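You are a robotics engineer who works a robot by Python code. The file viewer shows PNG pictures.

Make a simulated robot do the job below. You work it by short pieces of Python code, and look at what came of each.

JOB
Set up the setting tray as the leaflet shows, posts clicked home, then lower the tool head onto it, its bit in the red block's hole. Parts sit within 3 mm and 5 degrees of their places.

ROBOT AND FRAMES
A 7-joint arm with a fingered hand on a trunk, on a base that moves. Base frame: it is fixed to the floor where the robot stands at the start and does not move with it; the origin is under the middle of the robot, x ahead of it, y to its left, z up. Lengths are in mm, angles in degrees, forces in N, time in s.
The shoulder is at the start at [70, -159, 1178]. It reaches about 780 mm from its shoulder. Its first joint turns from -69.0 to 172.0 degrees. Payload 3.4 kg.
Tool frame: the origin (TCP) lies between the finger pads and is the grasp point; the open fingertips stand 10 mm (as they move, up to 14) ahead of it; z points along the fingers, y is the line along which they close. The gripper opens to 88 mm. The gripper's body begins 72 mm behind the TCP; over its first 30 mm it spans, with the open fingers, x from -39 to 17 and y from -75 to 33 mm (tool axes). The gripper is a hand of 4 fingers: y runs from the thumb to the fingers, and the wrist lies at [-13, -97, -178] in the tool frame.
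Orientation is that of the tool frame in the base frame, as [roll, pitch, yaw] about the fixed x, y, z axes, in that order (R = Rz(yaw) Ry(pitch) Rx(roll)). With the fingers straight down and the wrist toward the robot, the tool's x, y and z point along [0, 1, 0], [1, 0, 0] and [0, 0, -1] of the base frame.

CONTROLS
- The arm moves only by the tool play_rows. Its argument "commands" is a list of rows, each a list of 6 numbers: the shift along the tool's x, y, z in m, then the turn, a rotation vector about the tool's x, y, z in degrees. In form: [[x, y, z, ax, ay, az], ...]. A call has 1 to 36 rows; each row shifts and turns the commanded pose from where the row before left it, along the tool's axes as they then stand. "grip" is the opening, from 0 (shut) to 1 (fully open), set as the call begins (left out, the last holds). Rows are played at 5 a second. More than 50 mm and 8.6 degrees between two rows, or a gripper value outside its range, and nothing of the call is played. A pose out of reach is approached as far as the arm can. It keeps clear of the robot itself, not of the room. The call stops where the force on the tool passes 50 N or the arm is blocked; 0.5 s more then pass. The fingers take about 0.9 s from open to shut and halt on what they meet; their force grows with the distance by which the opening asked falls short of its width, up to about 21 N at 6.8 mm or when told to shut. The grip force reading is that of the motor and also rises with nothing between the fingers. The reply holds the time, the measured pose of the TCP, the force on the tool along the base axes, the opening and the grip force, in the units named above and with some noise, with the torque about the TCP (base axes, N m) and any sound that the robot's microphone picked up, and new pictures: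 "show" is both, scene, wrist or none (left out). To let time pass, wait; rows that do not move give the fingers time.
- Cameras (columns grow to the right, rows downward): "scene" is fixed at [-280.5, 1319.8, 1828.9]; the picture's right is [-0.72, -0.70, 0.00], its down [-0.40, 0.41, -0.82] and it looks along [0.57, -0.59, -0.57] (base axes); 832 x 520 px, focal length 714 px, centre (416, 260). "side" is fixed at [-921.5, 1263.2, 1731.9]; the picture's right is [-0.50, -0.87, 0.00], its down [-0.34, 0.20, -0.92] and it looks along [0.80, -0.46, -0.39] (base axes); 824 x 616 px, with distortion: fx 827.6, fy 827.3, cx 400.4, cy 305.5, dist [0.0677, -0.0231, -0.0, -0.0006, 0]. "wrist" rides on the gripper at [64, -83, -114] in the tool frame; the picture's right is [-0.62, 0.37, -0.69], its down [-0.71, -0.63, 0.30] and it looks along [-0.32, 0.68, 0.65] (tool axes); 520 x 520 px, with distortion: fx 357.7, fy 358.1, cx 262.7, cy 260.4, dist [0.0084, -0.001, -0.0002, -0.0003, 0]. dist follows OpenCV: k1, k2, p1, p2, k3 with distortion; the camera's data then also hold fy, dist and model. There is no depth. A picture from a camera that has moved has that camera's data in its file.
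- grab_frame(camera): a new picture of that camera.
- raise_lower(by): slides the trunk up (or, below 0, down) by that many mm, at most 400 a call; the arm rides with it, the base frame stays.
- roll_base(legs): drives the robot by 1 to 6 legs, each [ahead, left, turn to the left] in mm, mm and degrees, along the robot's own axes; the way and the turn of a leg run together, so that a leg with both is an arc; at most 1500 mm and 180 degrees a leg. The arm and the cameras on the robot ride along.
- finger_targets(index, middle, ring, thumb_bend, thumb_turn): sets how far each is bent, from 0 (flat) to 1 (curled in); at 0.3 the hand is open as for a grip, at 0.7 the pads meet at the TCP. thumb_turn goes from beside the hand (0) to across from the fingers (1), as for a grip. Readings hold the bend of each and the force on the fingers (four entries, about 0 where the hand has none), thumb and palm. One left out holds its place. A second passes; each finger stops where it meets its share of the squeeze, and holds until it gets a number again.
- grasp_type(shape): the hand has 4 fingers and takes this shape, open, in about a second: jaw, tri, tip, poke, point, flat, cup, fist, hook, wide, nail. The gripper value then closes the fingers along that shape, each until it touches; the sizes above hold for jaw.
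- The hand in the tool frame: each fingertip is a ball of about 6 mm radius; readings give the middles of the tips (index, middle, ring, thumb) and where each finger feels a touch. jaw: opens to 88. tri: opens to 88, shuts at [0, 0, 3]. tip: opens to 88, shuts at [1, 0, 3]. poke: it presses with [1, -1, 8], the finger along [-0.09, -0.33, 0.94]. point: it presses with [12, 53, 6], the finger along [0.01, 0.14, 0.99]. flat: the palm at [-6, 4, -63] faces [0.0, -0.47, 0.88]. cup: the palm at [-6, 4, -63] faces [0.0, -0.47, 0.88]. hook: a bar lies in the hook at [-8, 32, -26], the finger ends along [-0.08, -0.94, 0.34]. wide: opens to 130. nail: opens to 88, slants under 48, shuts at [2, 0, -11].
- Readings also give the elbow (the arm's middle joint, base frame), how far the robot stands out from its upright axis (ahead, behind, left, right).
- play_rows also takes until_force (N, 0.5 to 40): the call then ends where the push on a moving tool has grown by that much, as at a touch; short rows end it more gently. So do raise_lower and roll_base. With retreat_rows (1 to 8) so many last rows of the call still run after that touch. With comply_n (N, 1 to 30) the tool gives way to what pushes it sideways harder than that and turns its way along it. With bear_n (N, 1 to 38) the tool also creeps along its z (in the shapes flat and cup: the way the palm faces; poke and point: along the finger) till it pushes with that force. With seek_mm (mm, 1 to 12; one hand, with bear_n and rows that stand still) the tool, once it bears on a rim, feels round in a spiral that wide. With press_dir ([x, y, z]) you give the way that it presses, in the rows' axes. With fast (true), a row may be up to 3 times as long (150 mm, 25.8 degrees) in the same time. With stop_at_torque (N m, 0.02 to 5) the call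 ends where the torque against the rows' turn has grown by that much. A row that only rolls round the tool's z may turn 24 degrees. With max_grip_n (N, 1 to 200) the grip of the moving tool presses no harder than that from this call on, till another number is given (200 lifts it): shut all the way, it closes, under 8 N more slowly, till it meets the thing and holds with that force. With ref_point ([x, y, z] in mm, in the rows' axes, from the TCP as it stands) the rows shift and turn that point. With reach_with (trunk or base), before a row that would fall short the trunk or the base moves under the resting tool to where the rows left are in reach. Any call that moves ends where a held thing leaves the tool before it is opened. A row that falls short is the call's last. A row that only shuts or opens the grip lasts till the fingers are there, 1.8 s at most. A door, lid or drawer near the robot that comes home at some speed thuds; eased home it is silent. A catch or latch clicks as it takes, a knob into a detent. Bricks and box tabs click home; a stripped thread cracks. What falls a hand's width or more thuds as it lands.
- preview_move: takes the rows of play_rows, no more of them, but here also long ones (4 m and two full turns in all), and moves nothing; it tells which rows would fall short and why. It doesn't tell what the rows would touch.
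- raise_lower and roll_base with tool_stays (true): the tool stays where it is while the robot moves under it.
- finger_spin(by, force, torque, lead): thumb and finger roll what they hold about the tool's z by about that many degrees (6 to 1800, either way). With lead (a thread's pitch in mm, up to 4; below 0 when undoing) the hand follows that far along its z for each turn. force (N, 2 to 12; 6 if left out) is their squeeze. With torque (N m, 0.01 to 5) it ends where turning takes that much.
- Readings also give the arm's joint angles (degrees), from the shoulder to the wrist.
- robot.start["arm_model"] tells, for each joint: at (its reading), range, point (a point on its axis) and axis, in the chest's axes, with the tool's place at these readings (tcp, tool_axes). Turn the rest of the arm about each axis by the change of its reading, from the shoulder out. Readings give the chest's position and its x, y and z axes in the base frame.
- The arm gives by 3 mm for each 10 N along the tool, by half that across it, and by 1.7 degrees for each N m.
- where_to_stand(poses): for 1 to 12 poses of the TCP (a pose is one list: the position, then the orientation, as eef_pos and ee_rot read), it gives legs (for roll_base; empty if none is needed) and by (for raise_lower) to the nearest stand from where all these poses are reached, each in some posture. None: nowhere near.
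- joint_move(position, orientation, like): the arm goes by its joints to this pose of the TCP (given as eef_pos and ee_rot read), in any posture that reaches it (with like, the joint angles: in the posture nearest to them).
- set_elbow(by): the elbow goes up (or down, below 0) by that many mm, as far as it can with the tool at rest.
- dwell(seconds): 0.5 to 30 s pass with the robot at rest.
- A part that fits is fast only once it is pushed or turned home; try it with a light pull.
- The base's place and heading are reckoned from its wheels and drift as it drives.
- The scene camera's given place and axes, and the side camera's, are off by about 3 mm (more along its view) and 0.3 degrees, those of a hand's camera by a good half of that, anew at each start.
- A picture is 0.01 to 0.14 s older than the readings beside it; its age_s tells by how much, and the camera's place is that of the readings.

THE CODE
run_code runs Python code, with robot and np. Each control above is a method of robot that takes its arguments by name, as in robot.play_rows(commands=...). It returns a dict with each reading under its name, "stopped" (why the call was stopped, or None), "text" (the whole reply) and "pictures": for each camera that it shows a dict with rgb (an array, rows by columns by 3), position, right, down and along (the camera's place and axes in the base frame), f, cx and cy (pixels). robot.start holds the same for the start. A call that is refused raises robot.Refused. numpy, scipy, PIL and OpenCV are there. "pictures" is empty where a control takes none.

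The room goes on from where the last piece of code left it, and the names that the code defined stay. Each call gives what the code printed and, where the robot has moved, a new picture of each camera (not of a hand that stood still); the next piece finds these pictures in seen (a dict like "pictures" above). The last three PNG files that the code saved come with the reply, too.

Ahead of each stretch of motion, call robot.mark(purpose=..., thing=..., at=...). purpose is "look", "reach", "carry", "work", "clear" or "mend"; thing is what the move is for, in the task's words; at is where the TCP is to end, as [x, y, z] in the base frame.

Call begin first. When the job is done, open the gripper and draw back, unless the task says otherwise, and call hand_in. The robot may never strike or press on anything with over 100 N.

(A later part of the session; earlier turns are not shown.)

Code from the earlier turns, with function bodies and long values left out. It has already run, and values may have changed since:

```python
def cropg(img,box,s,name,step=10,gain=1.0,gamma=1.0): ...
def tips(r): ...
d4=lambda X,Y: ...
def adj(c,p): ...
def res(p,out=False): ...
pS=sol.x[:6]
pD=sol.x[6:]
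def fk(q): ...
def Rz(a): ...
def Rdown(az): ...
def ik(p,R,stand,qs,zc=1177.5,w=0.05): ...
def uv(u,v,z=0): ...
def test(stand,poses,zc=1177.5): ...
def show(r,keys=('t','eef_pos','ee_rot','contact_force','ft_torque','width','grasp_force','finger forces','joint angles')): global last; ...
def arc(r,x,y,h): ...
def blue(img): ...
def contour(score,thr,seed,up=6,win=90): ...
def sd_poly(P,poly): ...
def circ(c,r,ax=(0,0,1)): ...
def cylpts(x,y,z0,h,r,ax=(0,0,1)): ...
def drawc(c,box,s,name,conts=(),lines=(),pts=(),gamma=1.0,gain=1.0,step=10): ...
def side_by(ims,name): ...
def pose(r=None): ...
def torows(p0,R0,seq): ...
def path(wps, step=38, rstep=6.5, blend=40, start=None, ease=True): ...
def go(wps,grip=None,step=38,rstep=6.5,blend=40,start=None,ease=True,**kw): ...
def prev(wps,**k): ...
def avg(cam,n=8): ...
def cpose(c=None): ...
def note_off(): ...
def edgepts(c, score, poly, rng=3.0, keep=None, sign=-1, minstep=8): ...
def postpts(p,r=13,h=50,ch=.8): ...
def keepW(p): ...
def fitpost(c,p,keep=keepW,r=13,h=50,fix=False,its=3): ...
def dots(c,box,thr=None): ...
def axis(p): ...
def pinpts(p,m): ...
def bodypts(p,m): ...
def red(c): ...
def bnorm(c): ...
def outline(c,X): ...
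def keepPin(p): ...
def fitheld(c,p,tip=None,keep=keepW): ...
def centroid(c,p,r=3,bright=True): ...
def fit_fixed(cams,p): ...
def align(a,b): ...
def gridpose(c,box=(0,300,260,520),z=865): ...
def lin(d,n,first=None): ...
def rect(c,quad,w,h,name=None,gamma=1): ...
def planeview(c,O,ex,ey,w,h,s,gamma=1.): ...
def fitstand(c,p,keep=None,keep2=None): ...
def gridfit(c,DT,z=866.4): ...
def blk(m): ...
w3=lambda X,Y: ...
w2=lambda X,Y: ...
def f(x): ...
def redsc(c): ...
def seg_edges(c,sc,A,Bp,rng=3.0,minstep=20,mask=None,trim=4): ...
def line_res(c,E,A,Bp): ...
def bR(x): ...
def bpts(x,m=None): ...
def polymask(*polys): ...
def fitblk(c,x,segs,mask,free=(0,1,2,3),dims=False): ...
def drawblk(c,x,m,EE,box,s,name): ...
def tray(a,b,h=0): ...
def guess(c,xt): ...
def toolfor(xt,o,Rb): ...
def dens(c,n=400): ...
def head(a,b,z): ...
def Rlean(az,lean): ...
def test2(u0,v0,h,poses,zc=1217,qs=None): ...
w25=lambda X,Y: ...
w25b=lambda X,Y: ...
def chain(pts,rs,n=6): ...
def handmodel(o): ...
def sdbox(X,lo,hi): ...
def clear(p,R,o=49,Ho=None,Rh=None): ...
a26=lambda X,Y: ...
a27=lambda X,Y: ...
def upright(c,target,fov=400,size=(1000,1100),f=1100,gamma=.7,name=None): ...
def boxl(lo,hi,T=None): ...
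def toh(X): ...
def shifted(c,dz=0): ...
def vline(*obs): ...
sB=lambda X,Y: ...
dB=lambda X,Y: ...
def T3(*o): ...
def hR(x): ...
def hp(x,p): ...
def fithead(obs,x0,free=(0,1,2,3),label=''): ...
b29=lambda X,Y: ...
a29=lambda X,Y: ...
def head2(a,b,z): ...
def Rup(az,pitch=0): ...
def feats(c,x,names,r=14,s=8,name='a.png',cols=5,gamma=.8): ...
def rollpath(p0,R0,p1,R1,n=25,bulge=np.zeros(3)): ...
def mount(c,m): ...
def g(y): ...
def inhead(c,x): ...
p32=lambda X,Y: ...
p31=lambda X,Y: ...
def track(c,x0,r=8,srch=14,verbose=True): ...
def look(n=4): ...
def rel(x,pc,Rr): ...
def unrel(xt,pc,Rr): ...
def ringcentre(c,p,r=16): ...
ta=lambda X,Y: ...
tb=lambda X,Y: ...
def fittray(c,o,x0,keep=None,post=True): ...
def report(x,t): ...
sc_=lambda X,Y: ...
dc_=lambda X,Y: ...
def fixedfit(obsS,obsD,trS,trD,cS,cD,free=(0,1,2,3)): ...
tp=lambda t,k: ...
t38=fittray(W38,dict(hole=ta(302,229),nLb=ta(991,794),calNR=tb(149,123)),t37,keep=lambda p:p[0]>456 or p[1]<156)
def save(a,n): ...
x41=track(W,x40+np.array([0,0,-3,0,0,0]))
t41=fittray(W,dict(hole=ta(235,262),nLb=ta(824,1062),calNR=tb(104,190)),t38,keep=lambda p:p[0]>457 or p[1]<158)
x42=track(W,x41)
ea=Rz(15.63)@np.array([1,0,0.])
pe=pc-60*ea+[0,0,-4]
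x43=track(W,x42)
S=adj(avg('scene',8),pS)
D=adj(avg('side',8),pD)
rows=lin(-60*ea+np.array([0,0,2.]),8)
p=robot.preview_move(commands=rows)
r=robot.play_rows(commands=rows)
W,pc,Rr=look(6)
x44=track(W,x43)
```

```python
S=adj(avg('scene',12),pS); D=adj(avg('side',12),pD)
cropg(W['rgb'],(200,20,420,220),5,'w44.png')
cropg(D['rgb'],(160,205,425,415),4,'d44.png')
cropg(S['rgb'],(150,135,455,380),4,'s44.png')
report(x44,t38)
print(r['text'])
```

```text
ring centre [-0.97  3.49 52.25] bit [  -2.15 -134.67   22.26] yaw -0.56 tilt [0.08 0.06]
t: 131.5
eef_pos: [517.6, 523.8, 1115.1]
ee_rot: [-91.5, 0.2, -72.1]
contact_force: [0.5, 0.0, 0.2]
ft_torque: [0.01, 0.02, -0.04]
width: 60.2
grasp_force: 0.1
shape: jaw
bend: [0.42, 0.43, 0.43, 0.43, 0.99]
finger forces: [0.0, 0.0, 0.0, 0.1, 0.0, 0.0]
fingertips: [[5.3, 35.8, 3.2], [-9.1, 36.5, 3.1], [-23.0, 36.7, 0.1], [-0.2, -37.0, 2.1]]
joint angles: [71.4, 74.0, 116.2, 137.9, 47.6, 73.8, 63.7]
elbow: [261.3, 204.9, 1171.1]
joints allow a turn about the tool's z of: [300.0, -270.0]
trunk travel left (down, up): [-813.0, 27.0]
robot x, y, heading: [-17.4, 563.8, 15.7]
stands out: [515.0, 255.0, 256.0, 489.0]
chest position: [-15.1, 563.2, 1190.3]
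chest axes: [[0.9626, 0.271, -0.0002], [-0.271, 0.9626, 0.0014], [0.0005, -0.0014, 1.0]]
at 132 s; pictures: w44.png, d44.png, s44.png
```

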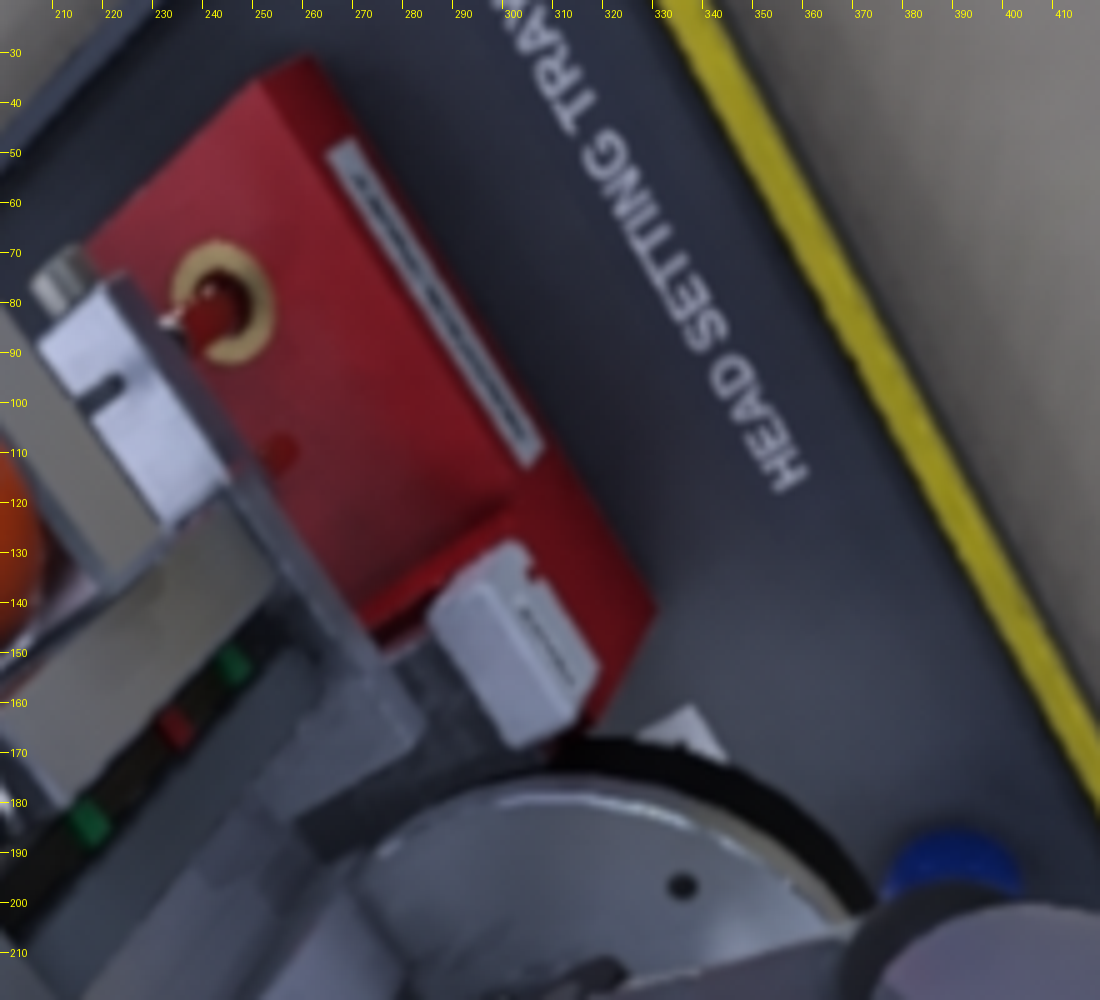

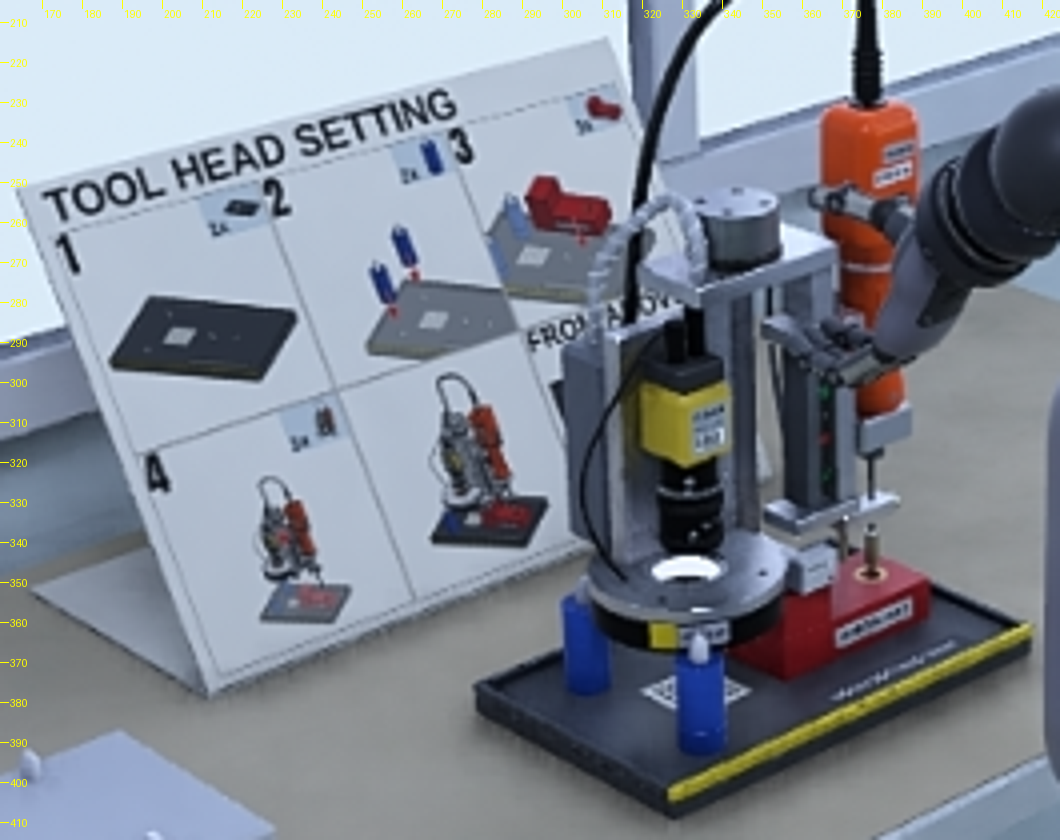

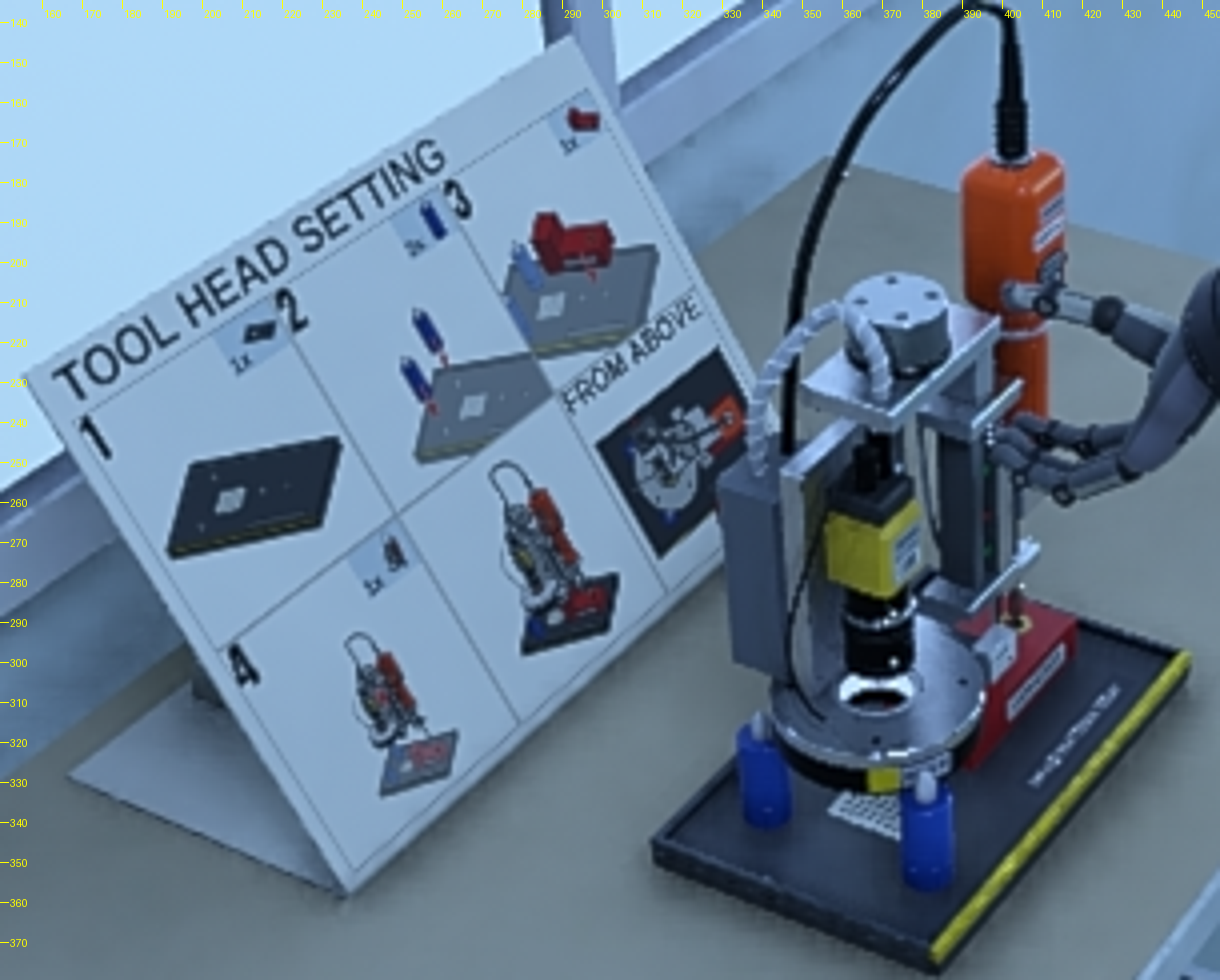

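```python
pe=pc-180*ea
robot.mark(purpose='clear',thing='tool head',at=[float(v) for v in pe])
r=robot.roll_base(legs=[[-180,0,0]])
show(r)
S2=adj(avg('scene',12),pS); D2=adj(avg('side',12),pD)
W,pc,Rr=look(6)
cropg(D2['rgb'],(270,180,425,415),4,'d45.png')
cropg(S2['rgb'],(300,125,455,380),4,'s45.png')
cropg(W['rgb'],(60,60,380,380),3,'w45.png')
```

```text
stopped: None | t=133.4 eef_pos=[346.4, 474.1, 1116.6] ee_rot=[-91.5, 0.2, -72.0] contact_force=[0.6, -0.7, -0.3] ft_torque=[0.0, 0.0, 0.01] width=60.1 grasp_force=0.0 finger forces=[0.1, 0.0, 0.0, 0.1, 0.0, 0.1] joint angles=[71.4, 74.0, 116.2, 137.9, 47.6, 73.8, 63.7]
at 133 s; pictures: scene, wrist, side, d45.png, s45.png, w45.png
```

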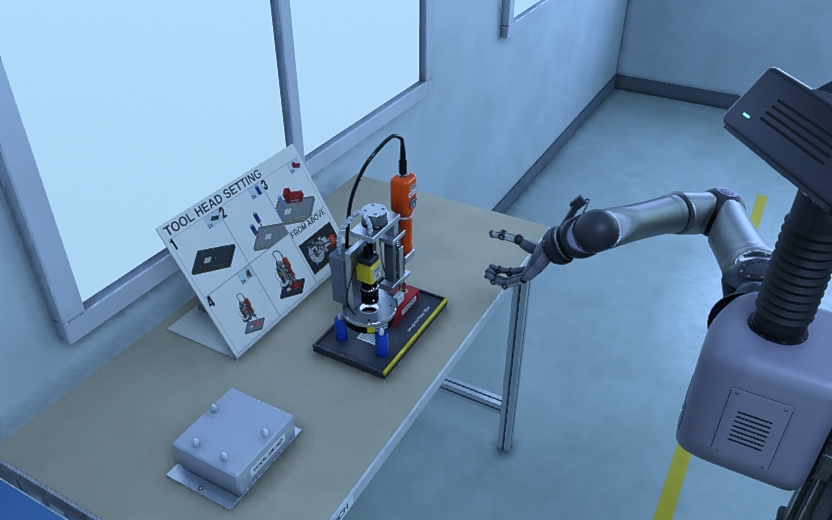

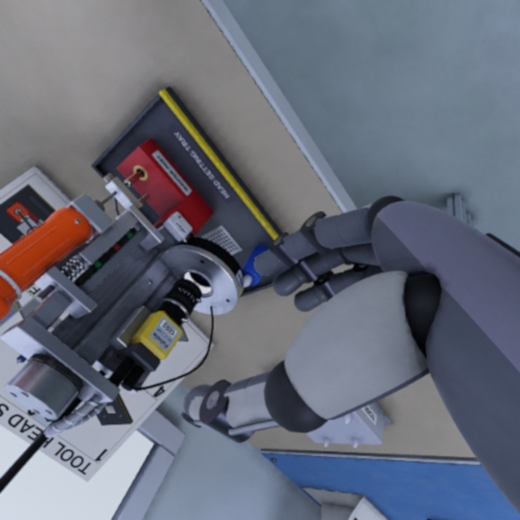

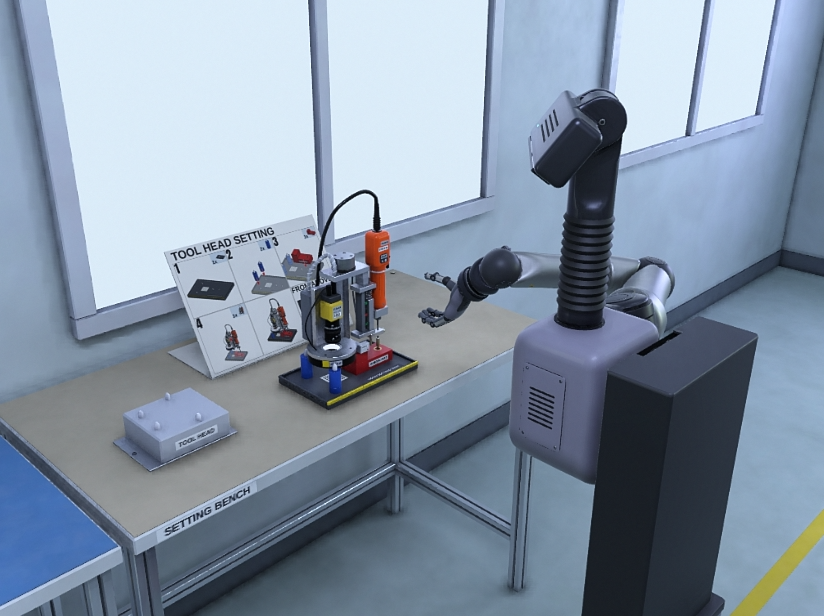

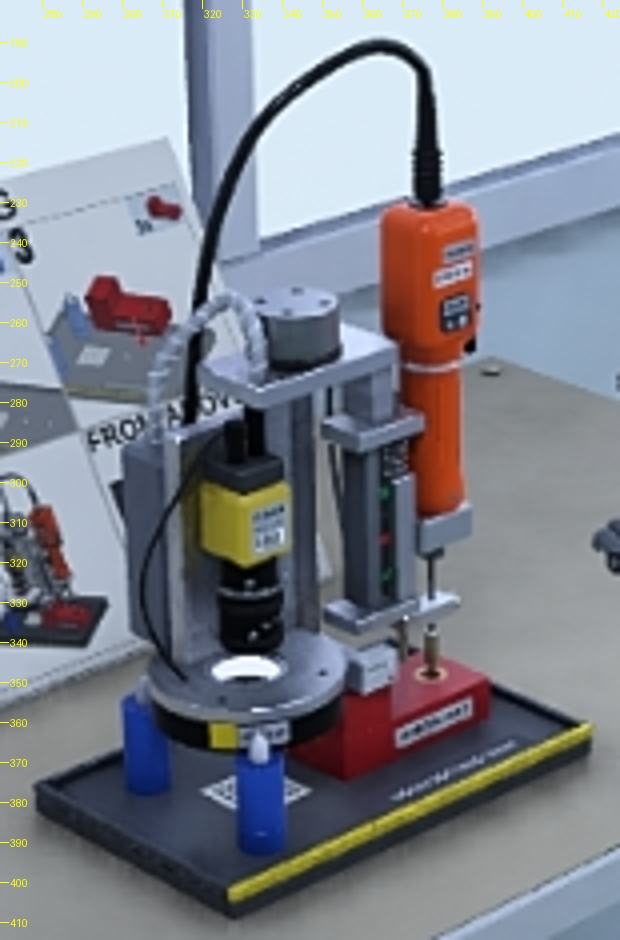

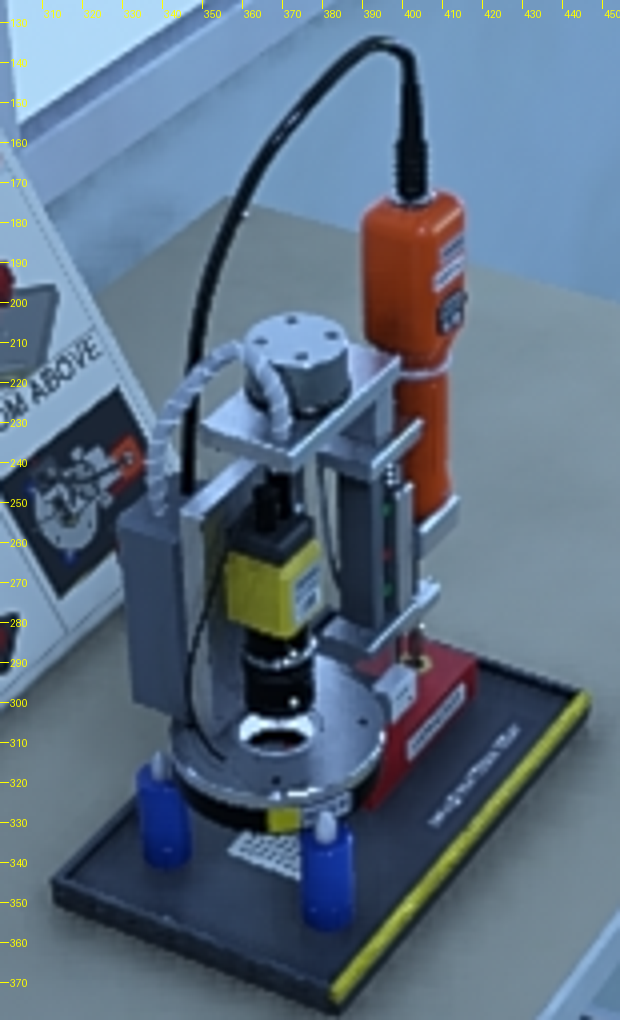

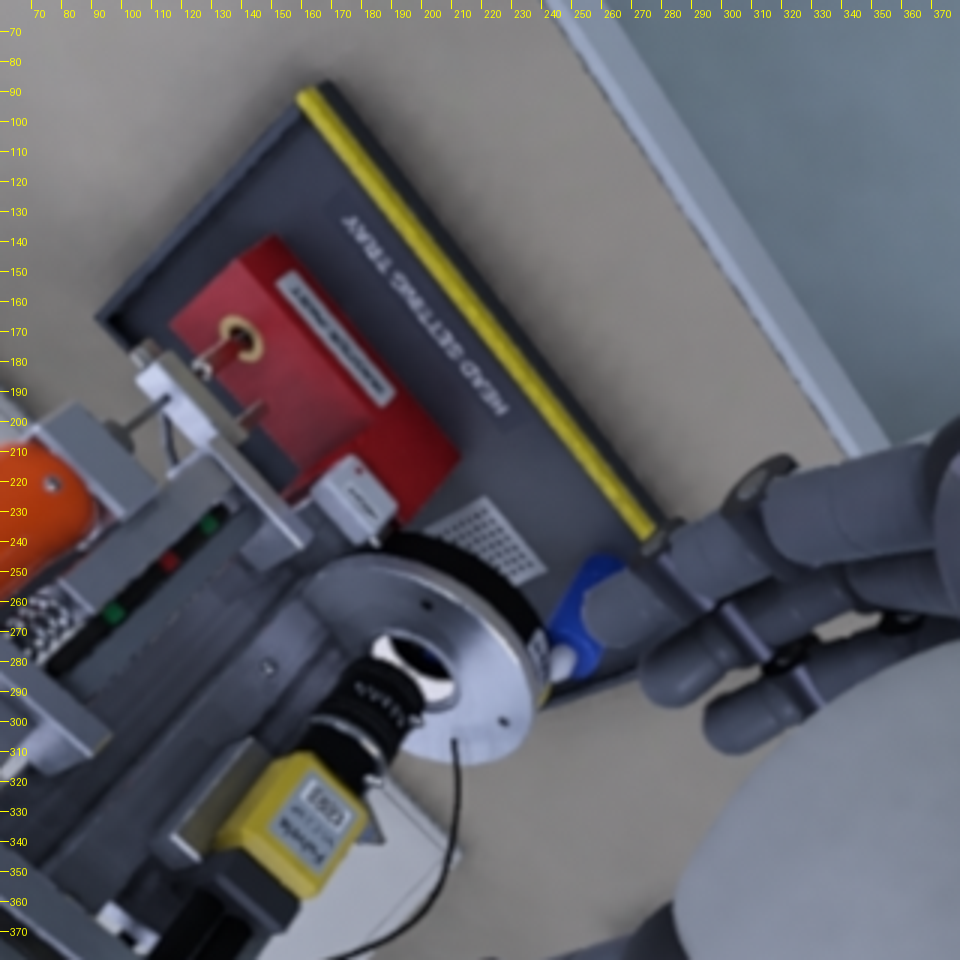

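Request:
hand_in()

```text
Handed in.
```

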